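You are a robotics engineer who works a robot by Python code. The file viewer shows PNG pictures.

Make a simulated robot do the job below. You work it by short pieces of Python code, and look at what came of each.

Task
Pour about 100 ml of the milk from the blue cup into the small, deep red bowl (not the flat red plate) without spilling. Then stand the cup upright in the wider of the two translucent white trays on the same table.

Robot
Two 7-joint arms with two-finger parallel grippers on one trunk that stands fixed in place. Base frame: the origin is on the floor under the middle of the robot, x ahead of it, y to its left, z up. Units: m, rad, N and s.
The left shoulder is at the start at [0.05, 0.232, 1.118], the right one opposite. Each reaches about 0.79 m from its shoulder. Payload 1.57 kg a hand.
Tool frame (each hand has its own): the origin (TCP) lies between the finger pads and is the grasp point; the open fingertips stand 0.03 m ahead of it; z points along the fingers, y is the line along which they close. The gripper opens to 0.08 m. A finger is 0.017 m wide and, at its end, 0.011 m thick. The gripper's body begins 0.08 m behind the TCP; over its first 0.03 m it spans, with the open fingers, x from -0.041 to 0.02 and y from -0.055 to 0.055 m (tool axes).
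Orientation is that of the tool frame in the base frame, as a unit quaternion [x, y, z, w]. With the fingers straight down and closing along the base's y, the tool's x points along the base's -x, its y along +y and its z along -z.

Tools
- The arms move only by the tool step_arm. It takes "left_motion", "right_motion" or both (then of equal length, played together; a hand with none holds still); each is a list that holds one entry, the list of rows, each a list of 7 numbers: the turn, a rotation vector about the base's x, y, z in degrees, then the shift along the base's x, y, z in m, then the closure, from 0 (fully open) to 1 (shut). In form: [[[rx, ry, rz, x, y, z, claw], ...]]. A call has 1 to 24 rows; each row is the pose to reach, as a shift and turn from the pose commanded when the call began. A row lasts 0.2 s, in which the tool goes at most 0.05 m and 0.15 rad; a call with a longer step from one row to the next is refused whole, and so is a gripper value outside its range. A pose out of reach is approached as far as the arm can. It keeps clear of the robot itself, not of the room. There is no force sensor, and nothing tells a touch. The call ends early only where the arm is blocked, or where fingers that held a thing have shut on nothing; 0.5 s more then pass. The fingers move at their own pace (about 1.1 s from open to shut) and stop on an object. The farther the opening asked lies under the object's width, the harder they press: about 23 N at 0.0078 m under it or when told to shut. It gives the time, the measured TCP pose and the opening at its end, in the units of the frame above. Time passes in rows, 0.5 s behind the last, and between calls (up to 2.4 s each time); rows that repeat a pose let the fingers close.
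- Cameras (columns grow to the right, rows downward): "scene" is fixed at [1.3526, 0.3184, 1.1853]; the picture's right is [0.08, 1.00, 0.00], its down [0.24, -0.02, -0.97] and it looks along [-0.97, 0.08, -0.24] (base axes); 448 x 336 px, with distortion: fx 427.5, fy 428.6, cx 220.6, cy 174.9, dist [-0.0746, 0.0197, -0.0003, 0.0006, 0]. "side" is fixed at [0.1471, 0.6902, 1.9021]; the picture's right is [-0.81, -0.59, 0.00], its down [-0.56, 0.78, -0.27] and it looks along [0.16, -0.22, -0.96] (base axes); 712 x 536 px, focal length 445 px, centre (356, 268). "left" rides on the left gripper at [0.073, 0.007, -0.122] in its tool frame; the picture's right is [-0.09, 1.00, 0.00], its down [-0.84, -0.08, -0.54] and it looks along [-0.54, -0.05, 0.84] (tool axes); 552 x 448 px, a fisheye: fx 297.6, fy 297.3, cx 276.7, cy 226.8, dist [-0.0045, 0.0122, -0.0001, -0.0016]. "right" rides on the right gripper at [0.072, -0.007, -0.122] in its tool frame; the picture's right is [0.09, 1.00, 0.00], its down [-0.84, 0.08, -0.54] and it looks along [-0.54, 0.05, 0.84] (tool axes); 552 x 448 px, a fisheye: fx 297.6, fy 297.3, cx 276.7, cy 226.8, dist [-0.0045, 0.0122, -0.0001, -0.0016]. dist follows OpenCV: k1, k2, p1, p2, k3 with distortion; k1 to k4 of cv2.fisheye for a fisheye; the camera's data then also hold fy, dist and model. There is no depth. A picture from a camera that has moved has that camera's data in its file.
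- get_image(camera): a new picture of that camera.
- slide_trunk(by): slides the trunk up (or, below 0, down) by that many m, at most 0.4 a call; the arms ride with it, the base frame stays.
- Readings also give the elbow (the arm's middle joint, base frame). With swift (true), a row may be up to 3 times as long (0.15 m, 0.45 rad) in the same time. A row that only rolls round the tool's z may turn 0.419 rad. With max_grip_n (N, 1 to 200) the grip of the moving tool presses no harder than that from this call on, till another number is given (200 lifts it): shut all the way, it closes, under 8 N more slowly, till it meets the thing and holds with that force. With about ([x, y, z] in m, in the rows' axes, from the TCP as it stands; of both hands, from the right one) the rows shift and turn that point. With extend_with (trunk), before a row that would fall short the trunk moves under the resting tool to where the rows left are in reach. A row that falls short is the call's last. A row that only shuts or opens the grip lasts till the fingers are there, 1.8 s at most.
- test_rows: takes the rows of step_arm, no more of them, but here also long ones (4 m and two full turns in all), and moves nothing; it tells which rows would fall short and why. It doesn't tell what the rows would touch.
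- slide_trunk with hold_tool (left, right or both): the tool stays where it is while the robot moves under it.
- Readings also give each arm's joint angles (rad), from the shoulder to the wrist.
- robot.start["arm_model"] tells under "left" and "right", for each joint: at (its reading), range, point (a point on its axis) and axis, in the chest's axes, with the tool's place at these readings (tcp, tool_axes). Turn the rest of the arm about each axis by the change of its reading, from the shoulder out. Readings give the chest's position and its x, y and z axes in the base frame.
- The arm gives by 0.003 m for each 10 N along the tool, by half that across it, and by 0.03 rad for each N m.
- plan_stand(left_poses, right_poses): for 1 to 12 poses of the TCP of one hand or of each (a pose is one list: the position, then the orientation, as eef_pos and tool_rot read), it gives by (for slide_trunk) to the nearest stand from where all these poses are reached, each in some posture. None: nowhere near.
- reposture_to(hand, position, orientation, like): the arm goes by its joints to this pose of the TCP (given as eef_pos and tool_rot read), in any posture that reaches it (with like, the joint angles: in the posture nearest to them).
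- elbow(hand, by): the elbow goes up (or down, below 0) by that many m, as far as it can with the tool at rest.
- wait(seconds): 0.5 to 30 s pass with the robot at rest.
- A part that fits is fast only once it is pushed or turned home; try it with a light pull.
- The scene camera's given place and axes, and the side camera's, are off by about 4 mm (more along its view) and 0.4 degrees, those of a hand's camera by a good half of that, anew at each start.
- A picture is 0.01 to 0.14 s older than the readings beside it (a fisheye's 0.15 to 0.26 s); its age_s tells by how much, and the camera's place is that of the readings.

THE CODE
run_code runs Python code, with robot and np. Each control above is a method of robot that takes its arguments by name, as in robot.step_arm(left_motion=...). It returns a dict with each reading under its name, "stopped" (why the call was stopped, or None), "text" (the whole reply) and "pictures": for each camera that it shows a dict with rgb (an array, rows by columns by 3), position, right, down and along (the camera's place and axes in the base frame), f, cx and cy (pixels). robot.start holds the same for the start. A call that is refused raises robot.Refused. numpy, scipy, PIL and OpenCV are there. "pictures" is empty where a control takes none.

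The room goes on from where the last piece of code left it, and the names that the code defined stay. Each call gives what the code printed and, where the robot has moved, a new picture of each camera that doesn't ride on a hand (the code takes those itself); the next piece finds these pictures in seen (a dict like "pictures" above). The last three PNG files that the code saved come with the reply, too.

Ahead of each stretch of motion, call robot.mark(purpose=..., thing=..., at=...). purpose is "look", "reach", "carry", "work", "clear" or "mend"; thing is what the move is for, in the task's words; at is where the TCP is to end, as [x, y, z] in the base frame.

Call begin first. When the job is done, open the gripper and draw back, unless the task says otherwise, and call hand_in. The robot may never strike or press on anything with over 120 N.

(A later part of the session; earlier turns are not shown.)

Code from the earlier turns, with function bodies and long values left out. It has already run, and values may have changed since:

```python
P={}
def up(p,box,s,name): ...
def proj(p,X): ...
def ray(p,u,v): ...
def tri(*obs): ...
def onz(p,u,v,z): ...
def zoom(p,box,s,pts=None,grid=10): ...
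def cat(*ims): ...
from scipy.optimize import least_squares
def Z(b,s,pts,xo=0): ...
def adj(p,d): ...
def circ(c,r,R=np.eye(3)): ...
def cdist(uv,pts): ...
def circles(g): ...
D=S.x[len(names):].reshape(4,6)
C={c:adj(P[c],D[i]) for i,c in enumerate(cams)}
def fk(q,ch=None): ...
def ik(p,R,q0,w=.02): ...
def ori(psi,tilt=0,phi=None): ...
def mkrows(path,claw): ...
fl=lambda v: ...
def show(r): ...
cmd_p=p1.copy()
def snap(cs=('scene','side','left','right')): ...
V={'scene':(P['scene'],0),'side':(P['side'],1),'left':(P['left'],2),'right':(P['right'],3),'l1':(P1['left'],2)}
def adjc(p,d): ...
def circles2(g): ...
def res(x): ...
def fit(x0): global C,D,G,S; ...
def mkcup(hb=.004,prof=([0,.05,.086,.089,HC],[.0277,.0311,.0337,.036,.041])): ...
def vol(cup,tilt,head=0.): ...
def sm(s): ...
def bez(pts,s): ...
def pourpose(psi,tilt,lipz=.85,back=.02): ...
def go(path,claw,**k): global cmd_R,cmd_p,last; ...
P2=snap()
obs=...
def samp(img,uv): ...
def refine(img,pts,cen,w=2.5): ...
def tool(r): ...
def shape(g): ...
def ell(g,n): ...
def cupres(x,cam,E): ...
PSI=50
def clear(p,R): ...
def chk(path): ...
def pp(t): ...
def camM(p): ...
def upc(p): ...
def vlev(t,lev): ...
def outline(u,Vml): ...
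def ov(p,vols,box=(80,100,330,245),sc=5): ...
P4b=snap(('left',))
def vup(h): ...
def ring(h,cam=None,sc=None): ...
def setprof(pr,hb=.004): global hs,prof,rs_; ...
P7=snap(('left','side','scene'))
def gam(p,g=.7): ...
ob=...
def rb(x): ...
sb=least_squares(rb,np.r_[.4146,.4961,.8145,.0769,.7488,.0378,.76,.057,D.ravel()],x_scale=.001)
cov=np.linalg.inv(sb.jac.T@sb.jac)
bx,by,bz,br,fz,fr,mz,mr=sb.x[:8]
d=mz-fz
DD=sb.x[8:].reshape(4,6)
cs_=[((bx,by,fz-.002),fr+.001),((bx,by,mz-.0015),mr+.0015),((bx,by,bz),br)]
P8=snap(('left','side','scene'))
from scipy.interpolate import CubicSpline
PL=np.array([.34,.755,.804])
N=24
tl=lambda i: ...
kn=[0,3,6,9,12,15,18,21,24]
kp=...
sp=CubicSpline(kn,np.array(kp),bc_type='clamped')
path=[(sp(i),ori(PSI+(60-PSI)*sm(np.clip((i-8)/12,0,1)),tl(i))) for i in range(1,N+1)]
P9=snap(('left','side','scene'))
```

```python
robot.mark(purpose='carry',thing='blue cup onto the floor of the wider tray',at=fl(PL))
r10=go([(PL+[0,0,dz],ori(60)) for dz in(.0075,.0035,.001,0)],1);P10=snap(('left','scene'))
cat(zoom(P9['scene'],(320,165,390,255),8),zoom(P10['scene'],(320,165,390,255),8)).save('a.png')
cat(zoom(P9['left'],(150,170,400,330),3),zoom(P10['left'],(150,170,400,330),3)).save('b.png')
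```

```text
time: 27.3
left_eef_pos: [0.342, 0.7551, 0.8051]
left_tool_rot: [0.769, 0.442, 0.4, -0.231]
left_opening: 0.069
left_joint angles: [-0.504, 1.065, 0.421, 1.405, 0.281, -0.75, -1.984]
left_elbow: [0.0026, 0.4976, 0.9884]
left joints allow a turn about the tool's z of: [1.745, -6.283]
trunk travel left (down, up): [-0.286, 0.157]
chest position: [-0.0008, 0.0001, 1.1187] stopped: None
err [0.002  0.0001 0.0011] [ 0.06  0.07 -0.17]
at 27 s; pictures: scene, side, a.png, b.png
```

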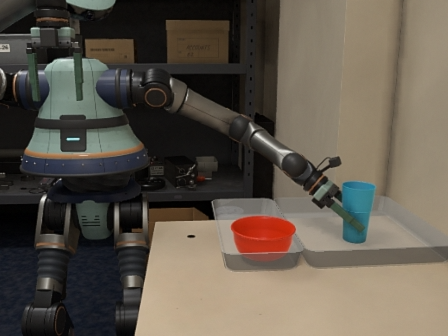

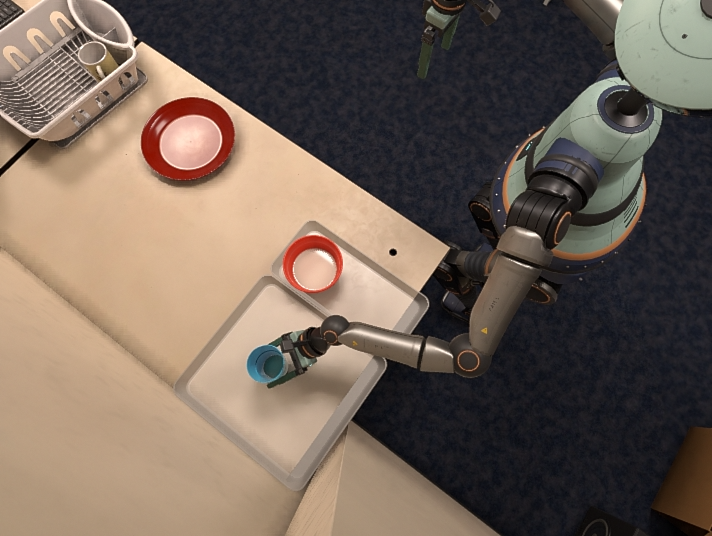

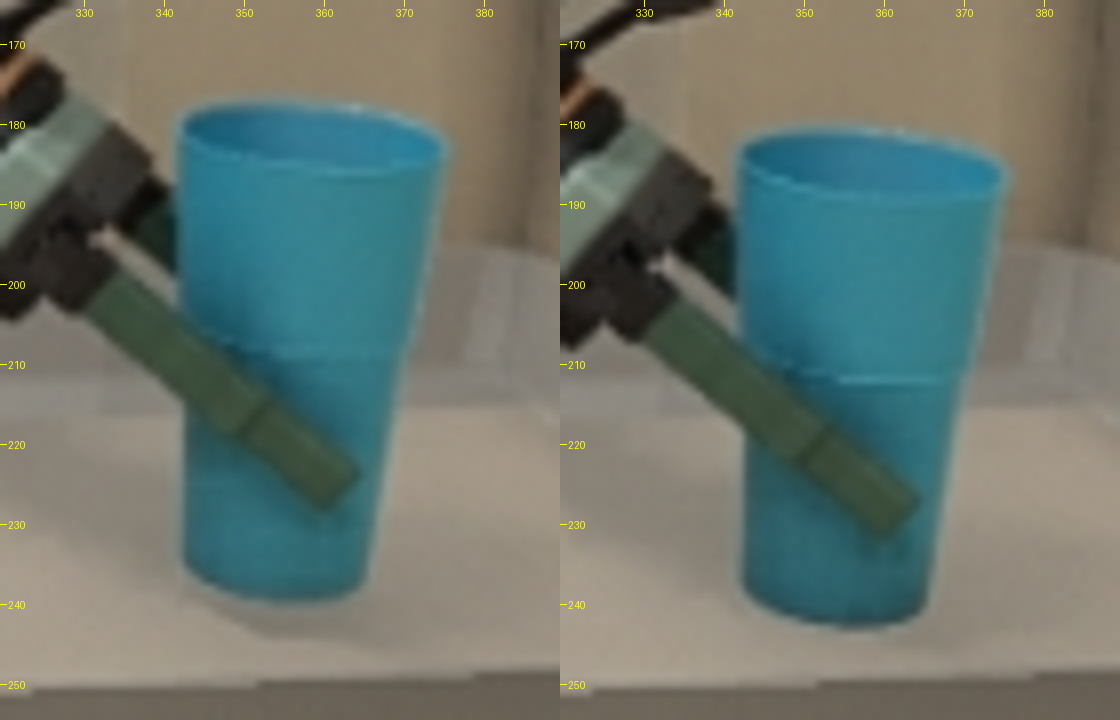

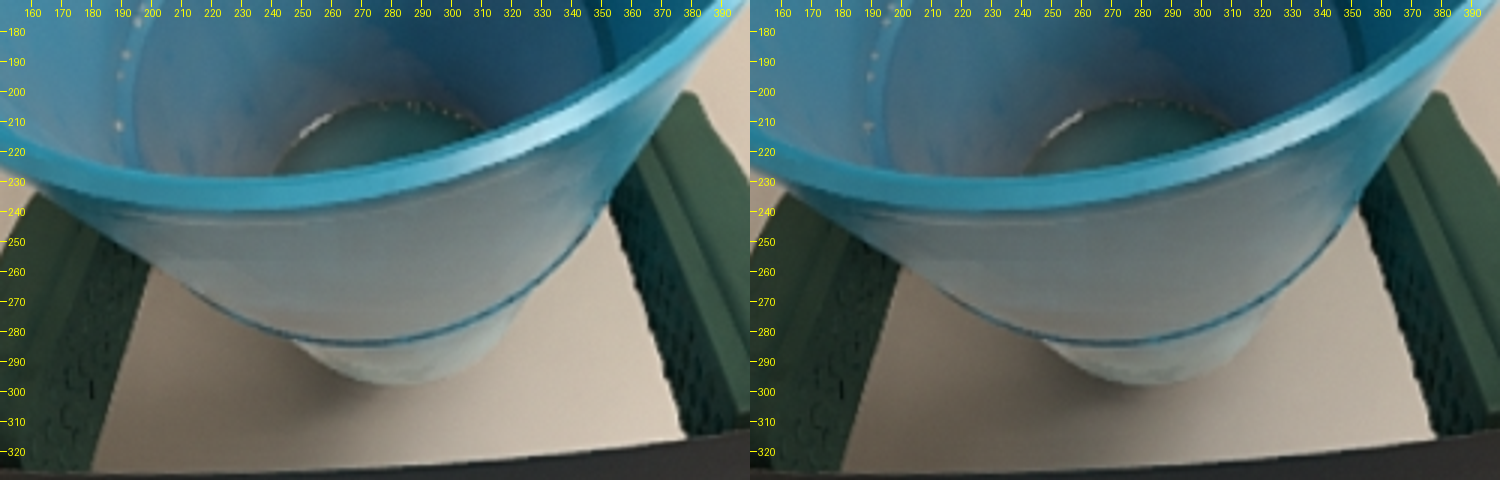

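```python
h60=np.array([.5,.8660254,0]);pend=PL-h60*.115+[0,0,.10]
robot.mark(purpose='clear',thing='blue cup',at=fl(pend))
path=[(PL.copy(),ori(60))]+[(bez([PL,PL-h60*.06,PL-h60*.10+[0,0,.02],pend],sm(s)),ori(60)) for s in np.linspace(0,1,11)[1:]]
r11=go(path,0);P11=snap()
zoom(P11['left'],(0,0,552,448),2,grid=50).save('a.png')
cat(zoom(P['side'],(220,150,440,420),3,grid=50),zoom(P11['side'],(220,150,440,420),3,grid=50)).save('b.png')
cat(zoom(P11['scene'],(190,120,448,300),3,grid=50),zoom(P11['right'],(420,70,552,230),5,grid=20)).save('c.png')
```

```text
time: 30.2
left_eef_pos: [0.2836, 0.6545, 0.9043]
left_tool_rot: [0.769, 0.442, 0.399, -0.232]
left_opening: 0.08
left_joint angles: [-0.834, 0.824, 0.923, 2.096, 0.335, -1.194, -2.119]
left_elbow: [-0.0841, 0.4578, 0.9817]
left joints allow a turn about the tool's z of: [1.047, -6.283]
trunk travel left (down, up): [-0.286, 0.157]
chest position: [-0.0001, 0.0002, 1.1173] stopped: None
err [ 0.0011 -0.0009  0.0003] [ 0.1   0.21 -0.1 ]
at 30 s; pictures: scene, side, a.png, b.png, c.png
```

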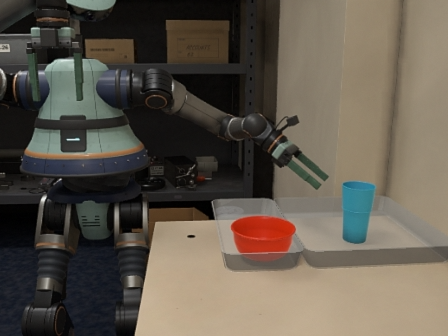

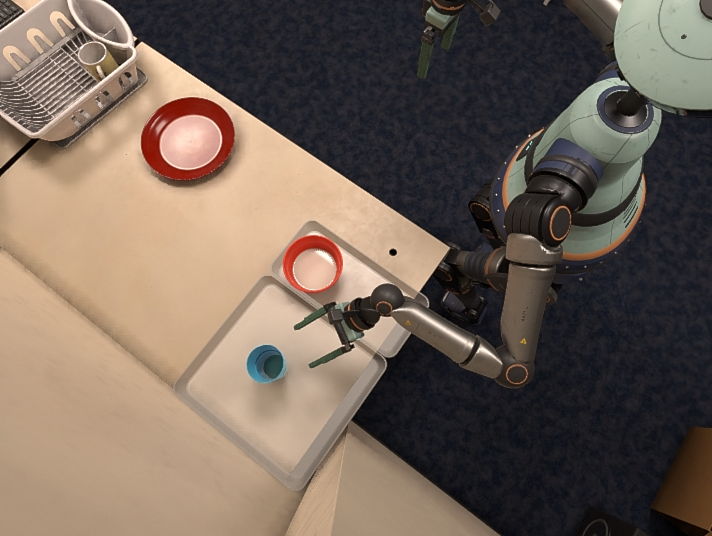

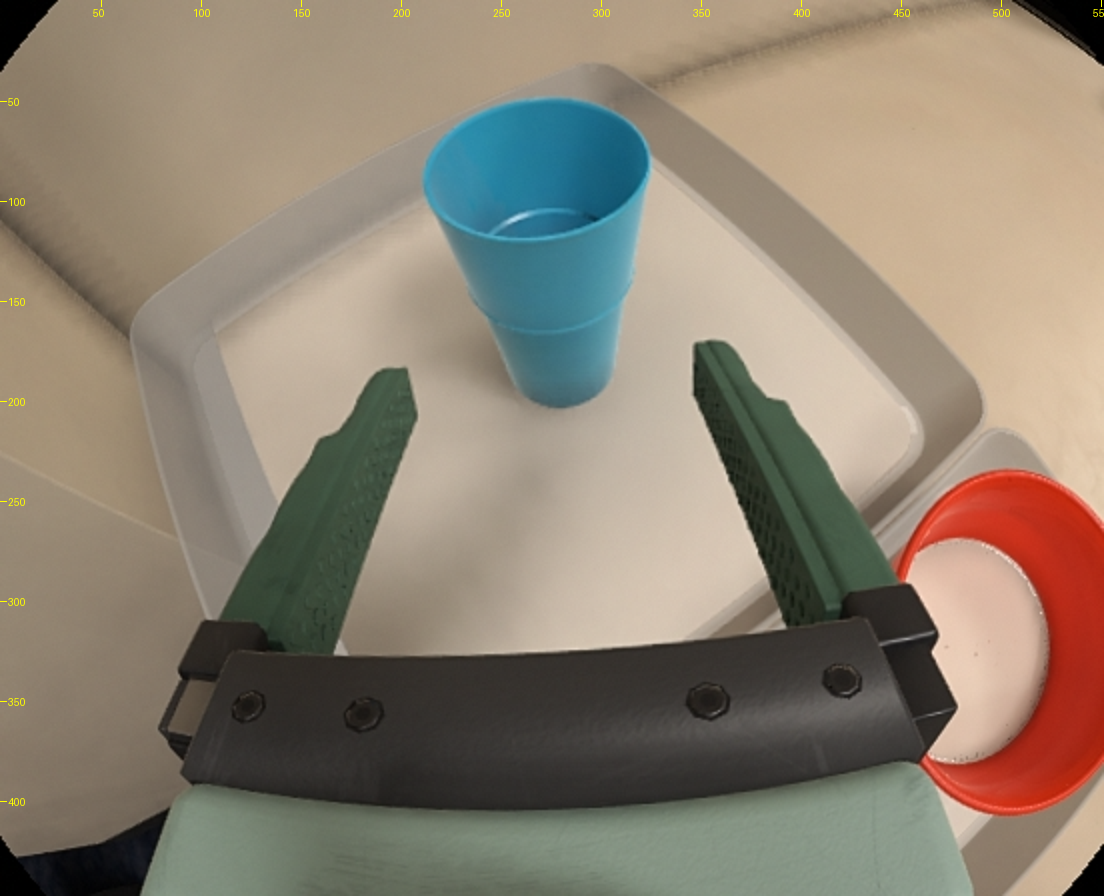

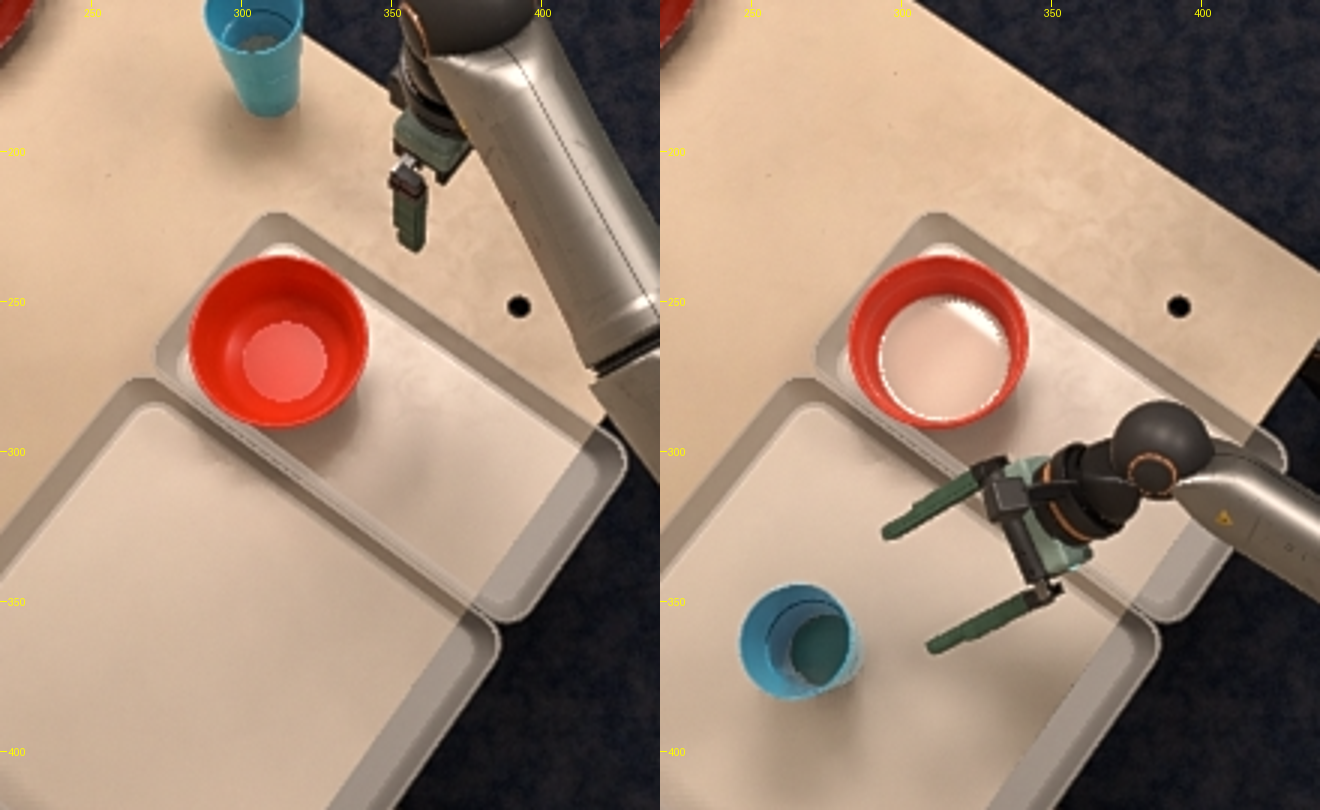

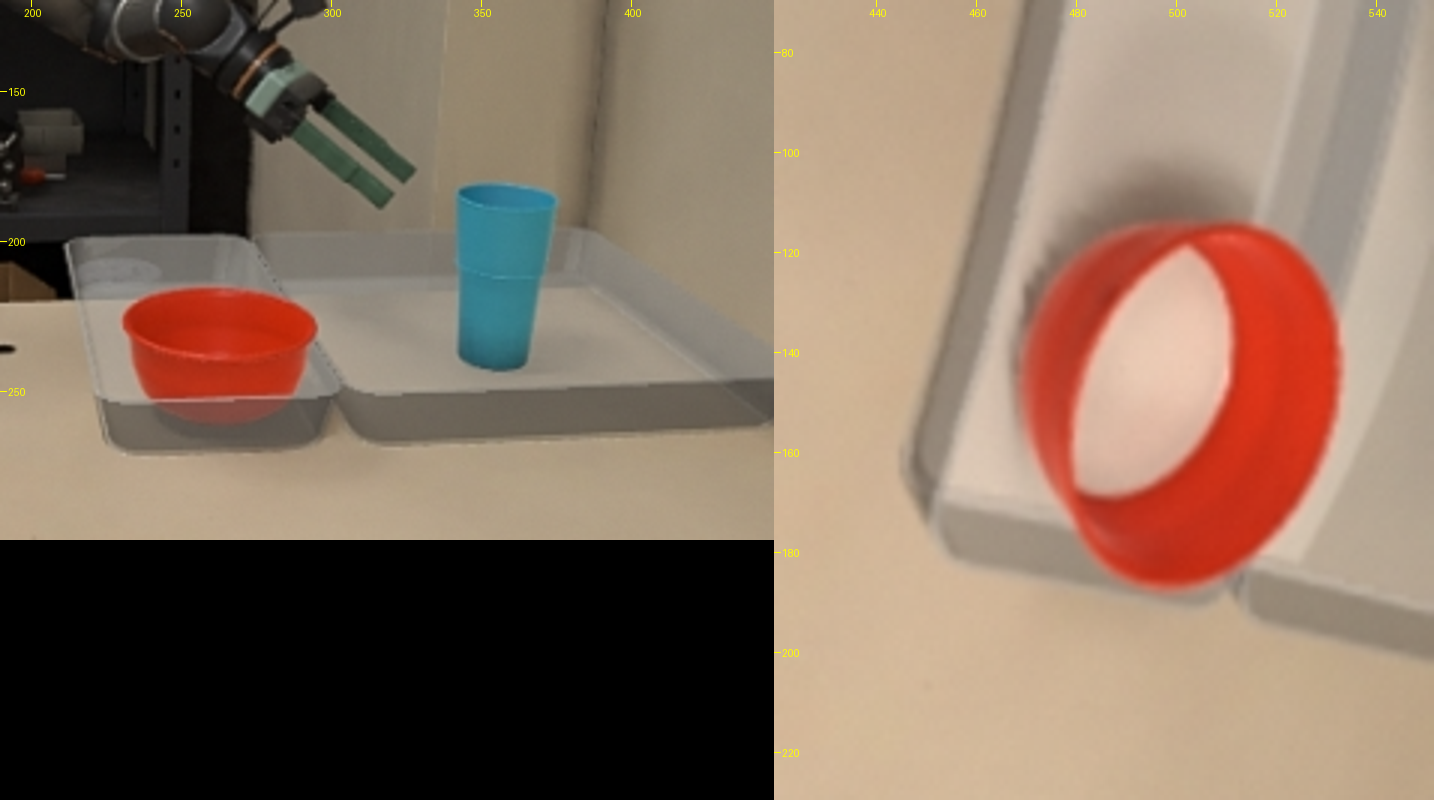

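```python
V['l11']=(P11['left'],2);V['r11']=(P11['right'],3)
i1=P11['left']['rgb'];i2=P11['right']['rgb']
ob+=[('l11','bm',refine(i1,Z((0,0),2,[(930,543),(960,538),(1000,551),(1035,590),(1050,645),(1040,700),(1005,745),(960,763)]),(478,325))),
('l11','brim',refine(i1,Z((0,0),2,[(910,540),(950,490),(1010,469),(1060,483),(1095,512),(1090,778),(1050,805),(1005,815),(955,797)]),(505,320))),
('r11','bm',refine(i2,Z((420,70),5,[(1200,255),(1225,295),(1233,350),(1218,415),(1175,470),(1115,497)],774),(491,147),1.5)),
('r11','brim',refine(i2,Z((420,70),5,[(1260,225),(1315,270),(1342,360),(1315,480),(1250,560),(1170,591),(1105,555)],774),(505,150),1.5))]
sb=least_squares(rb,sb.x,x_scale=.001);bx,by,bz,br,fz,fr,mz,mr=sb.x[:8];d=mz-fz
print(sb.x[:8].round(4),'depth',round(d,4),'ml',round(np.pi*d*(fr*fr+fr*mr+mr*mr)/3*1e6),round(np.pi*d*(fr*fr+mr*mr+4*(fr+.6*(mr-fr))**2)/6*1e6),'by cup',round(vup(.0505)-vup(.0175)),round(vup(.052)-vup(.0175)))
```

```text
[0.4151 0.4948 0.8144 0.0769 0.7461 0.0371 0.7598 0.0583] depth 0.0137 ml 99 105 by cup 92 97
at 30 s; pictures: none, as the robot has not moved
```

Request:
hand_in()

```text
Handed in.
```

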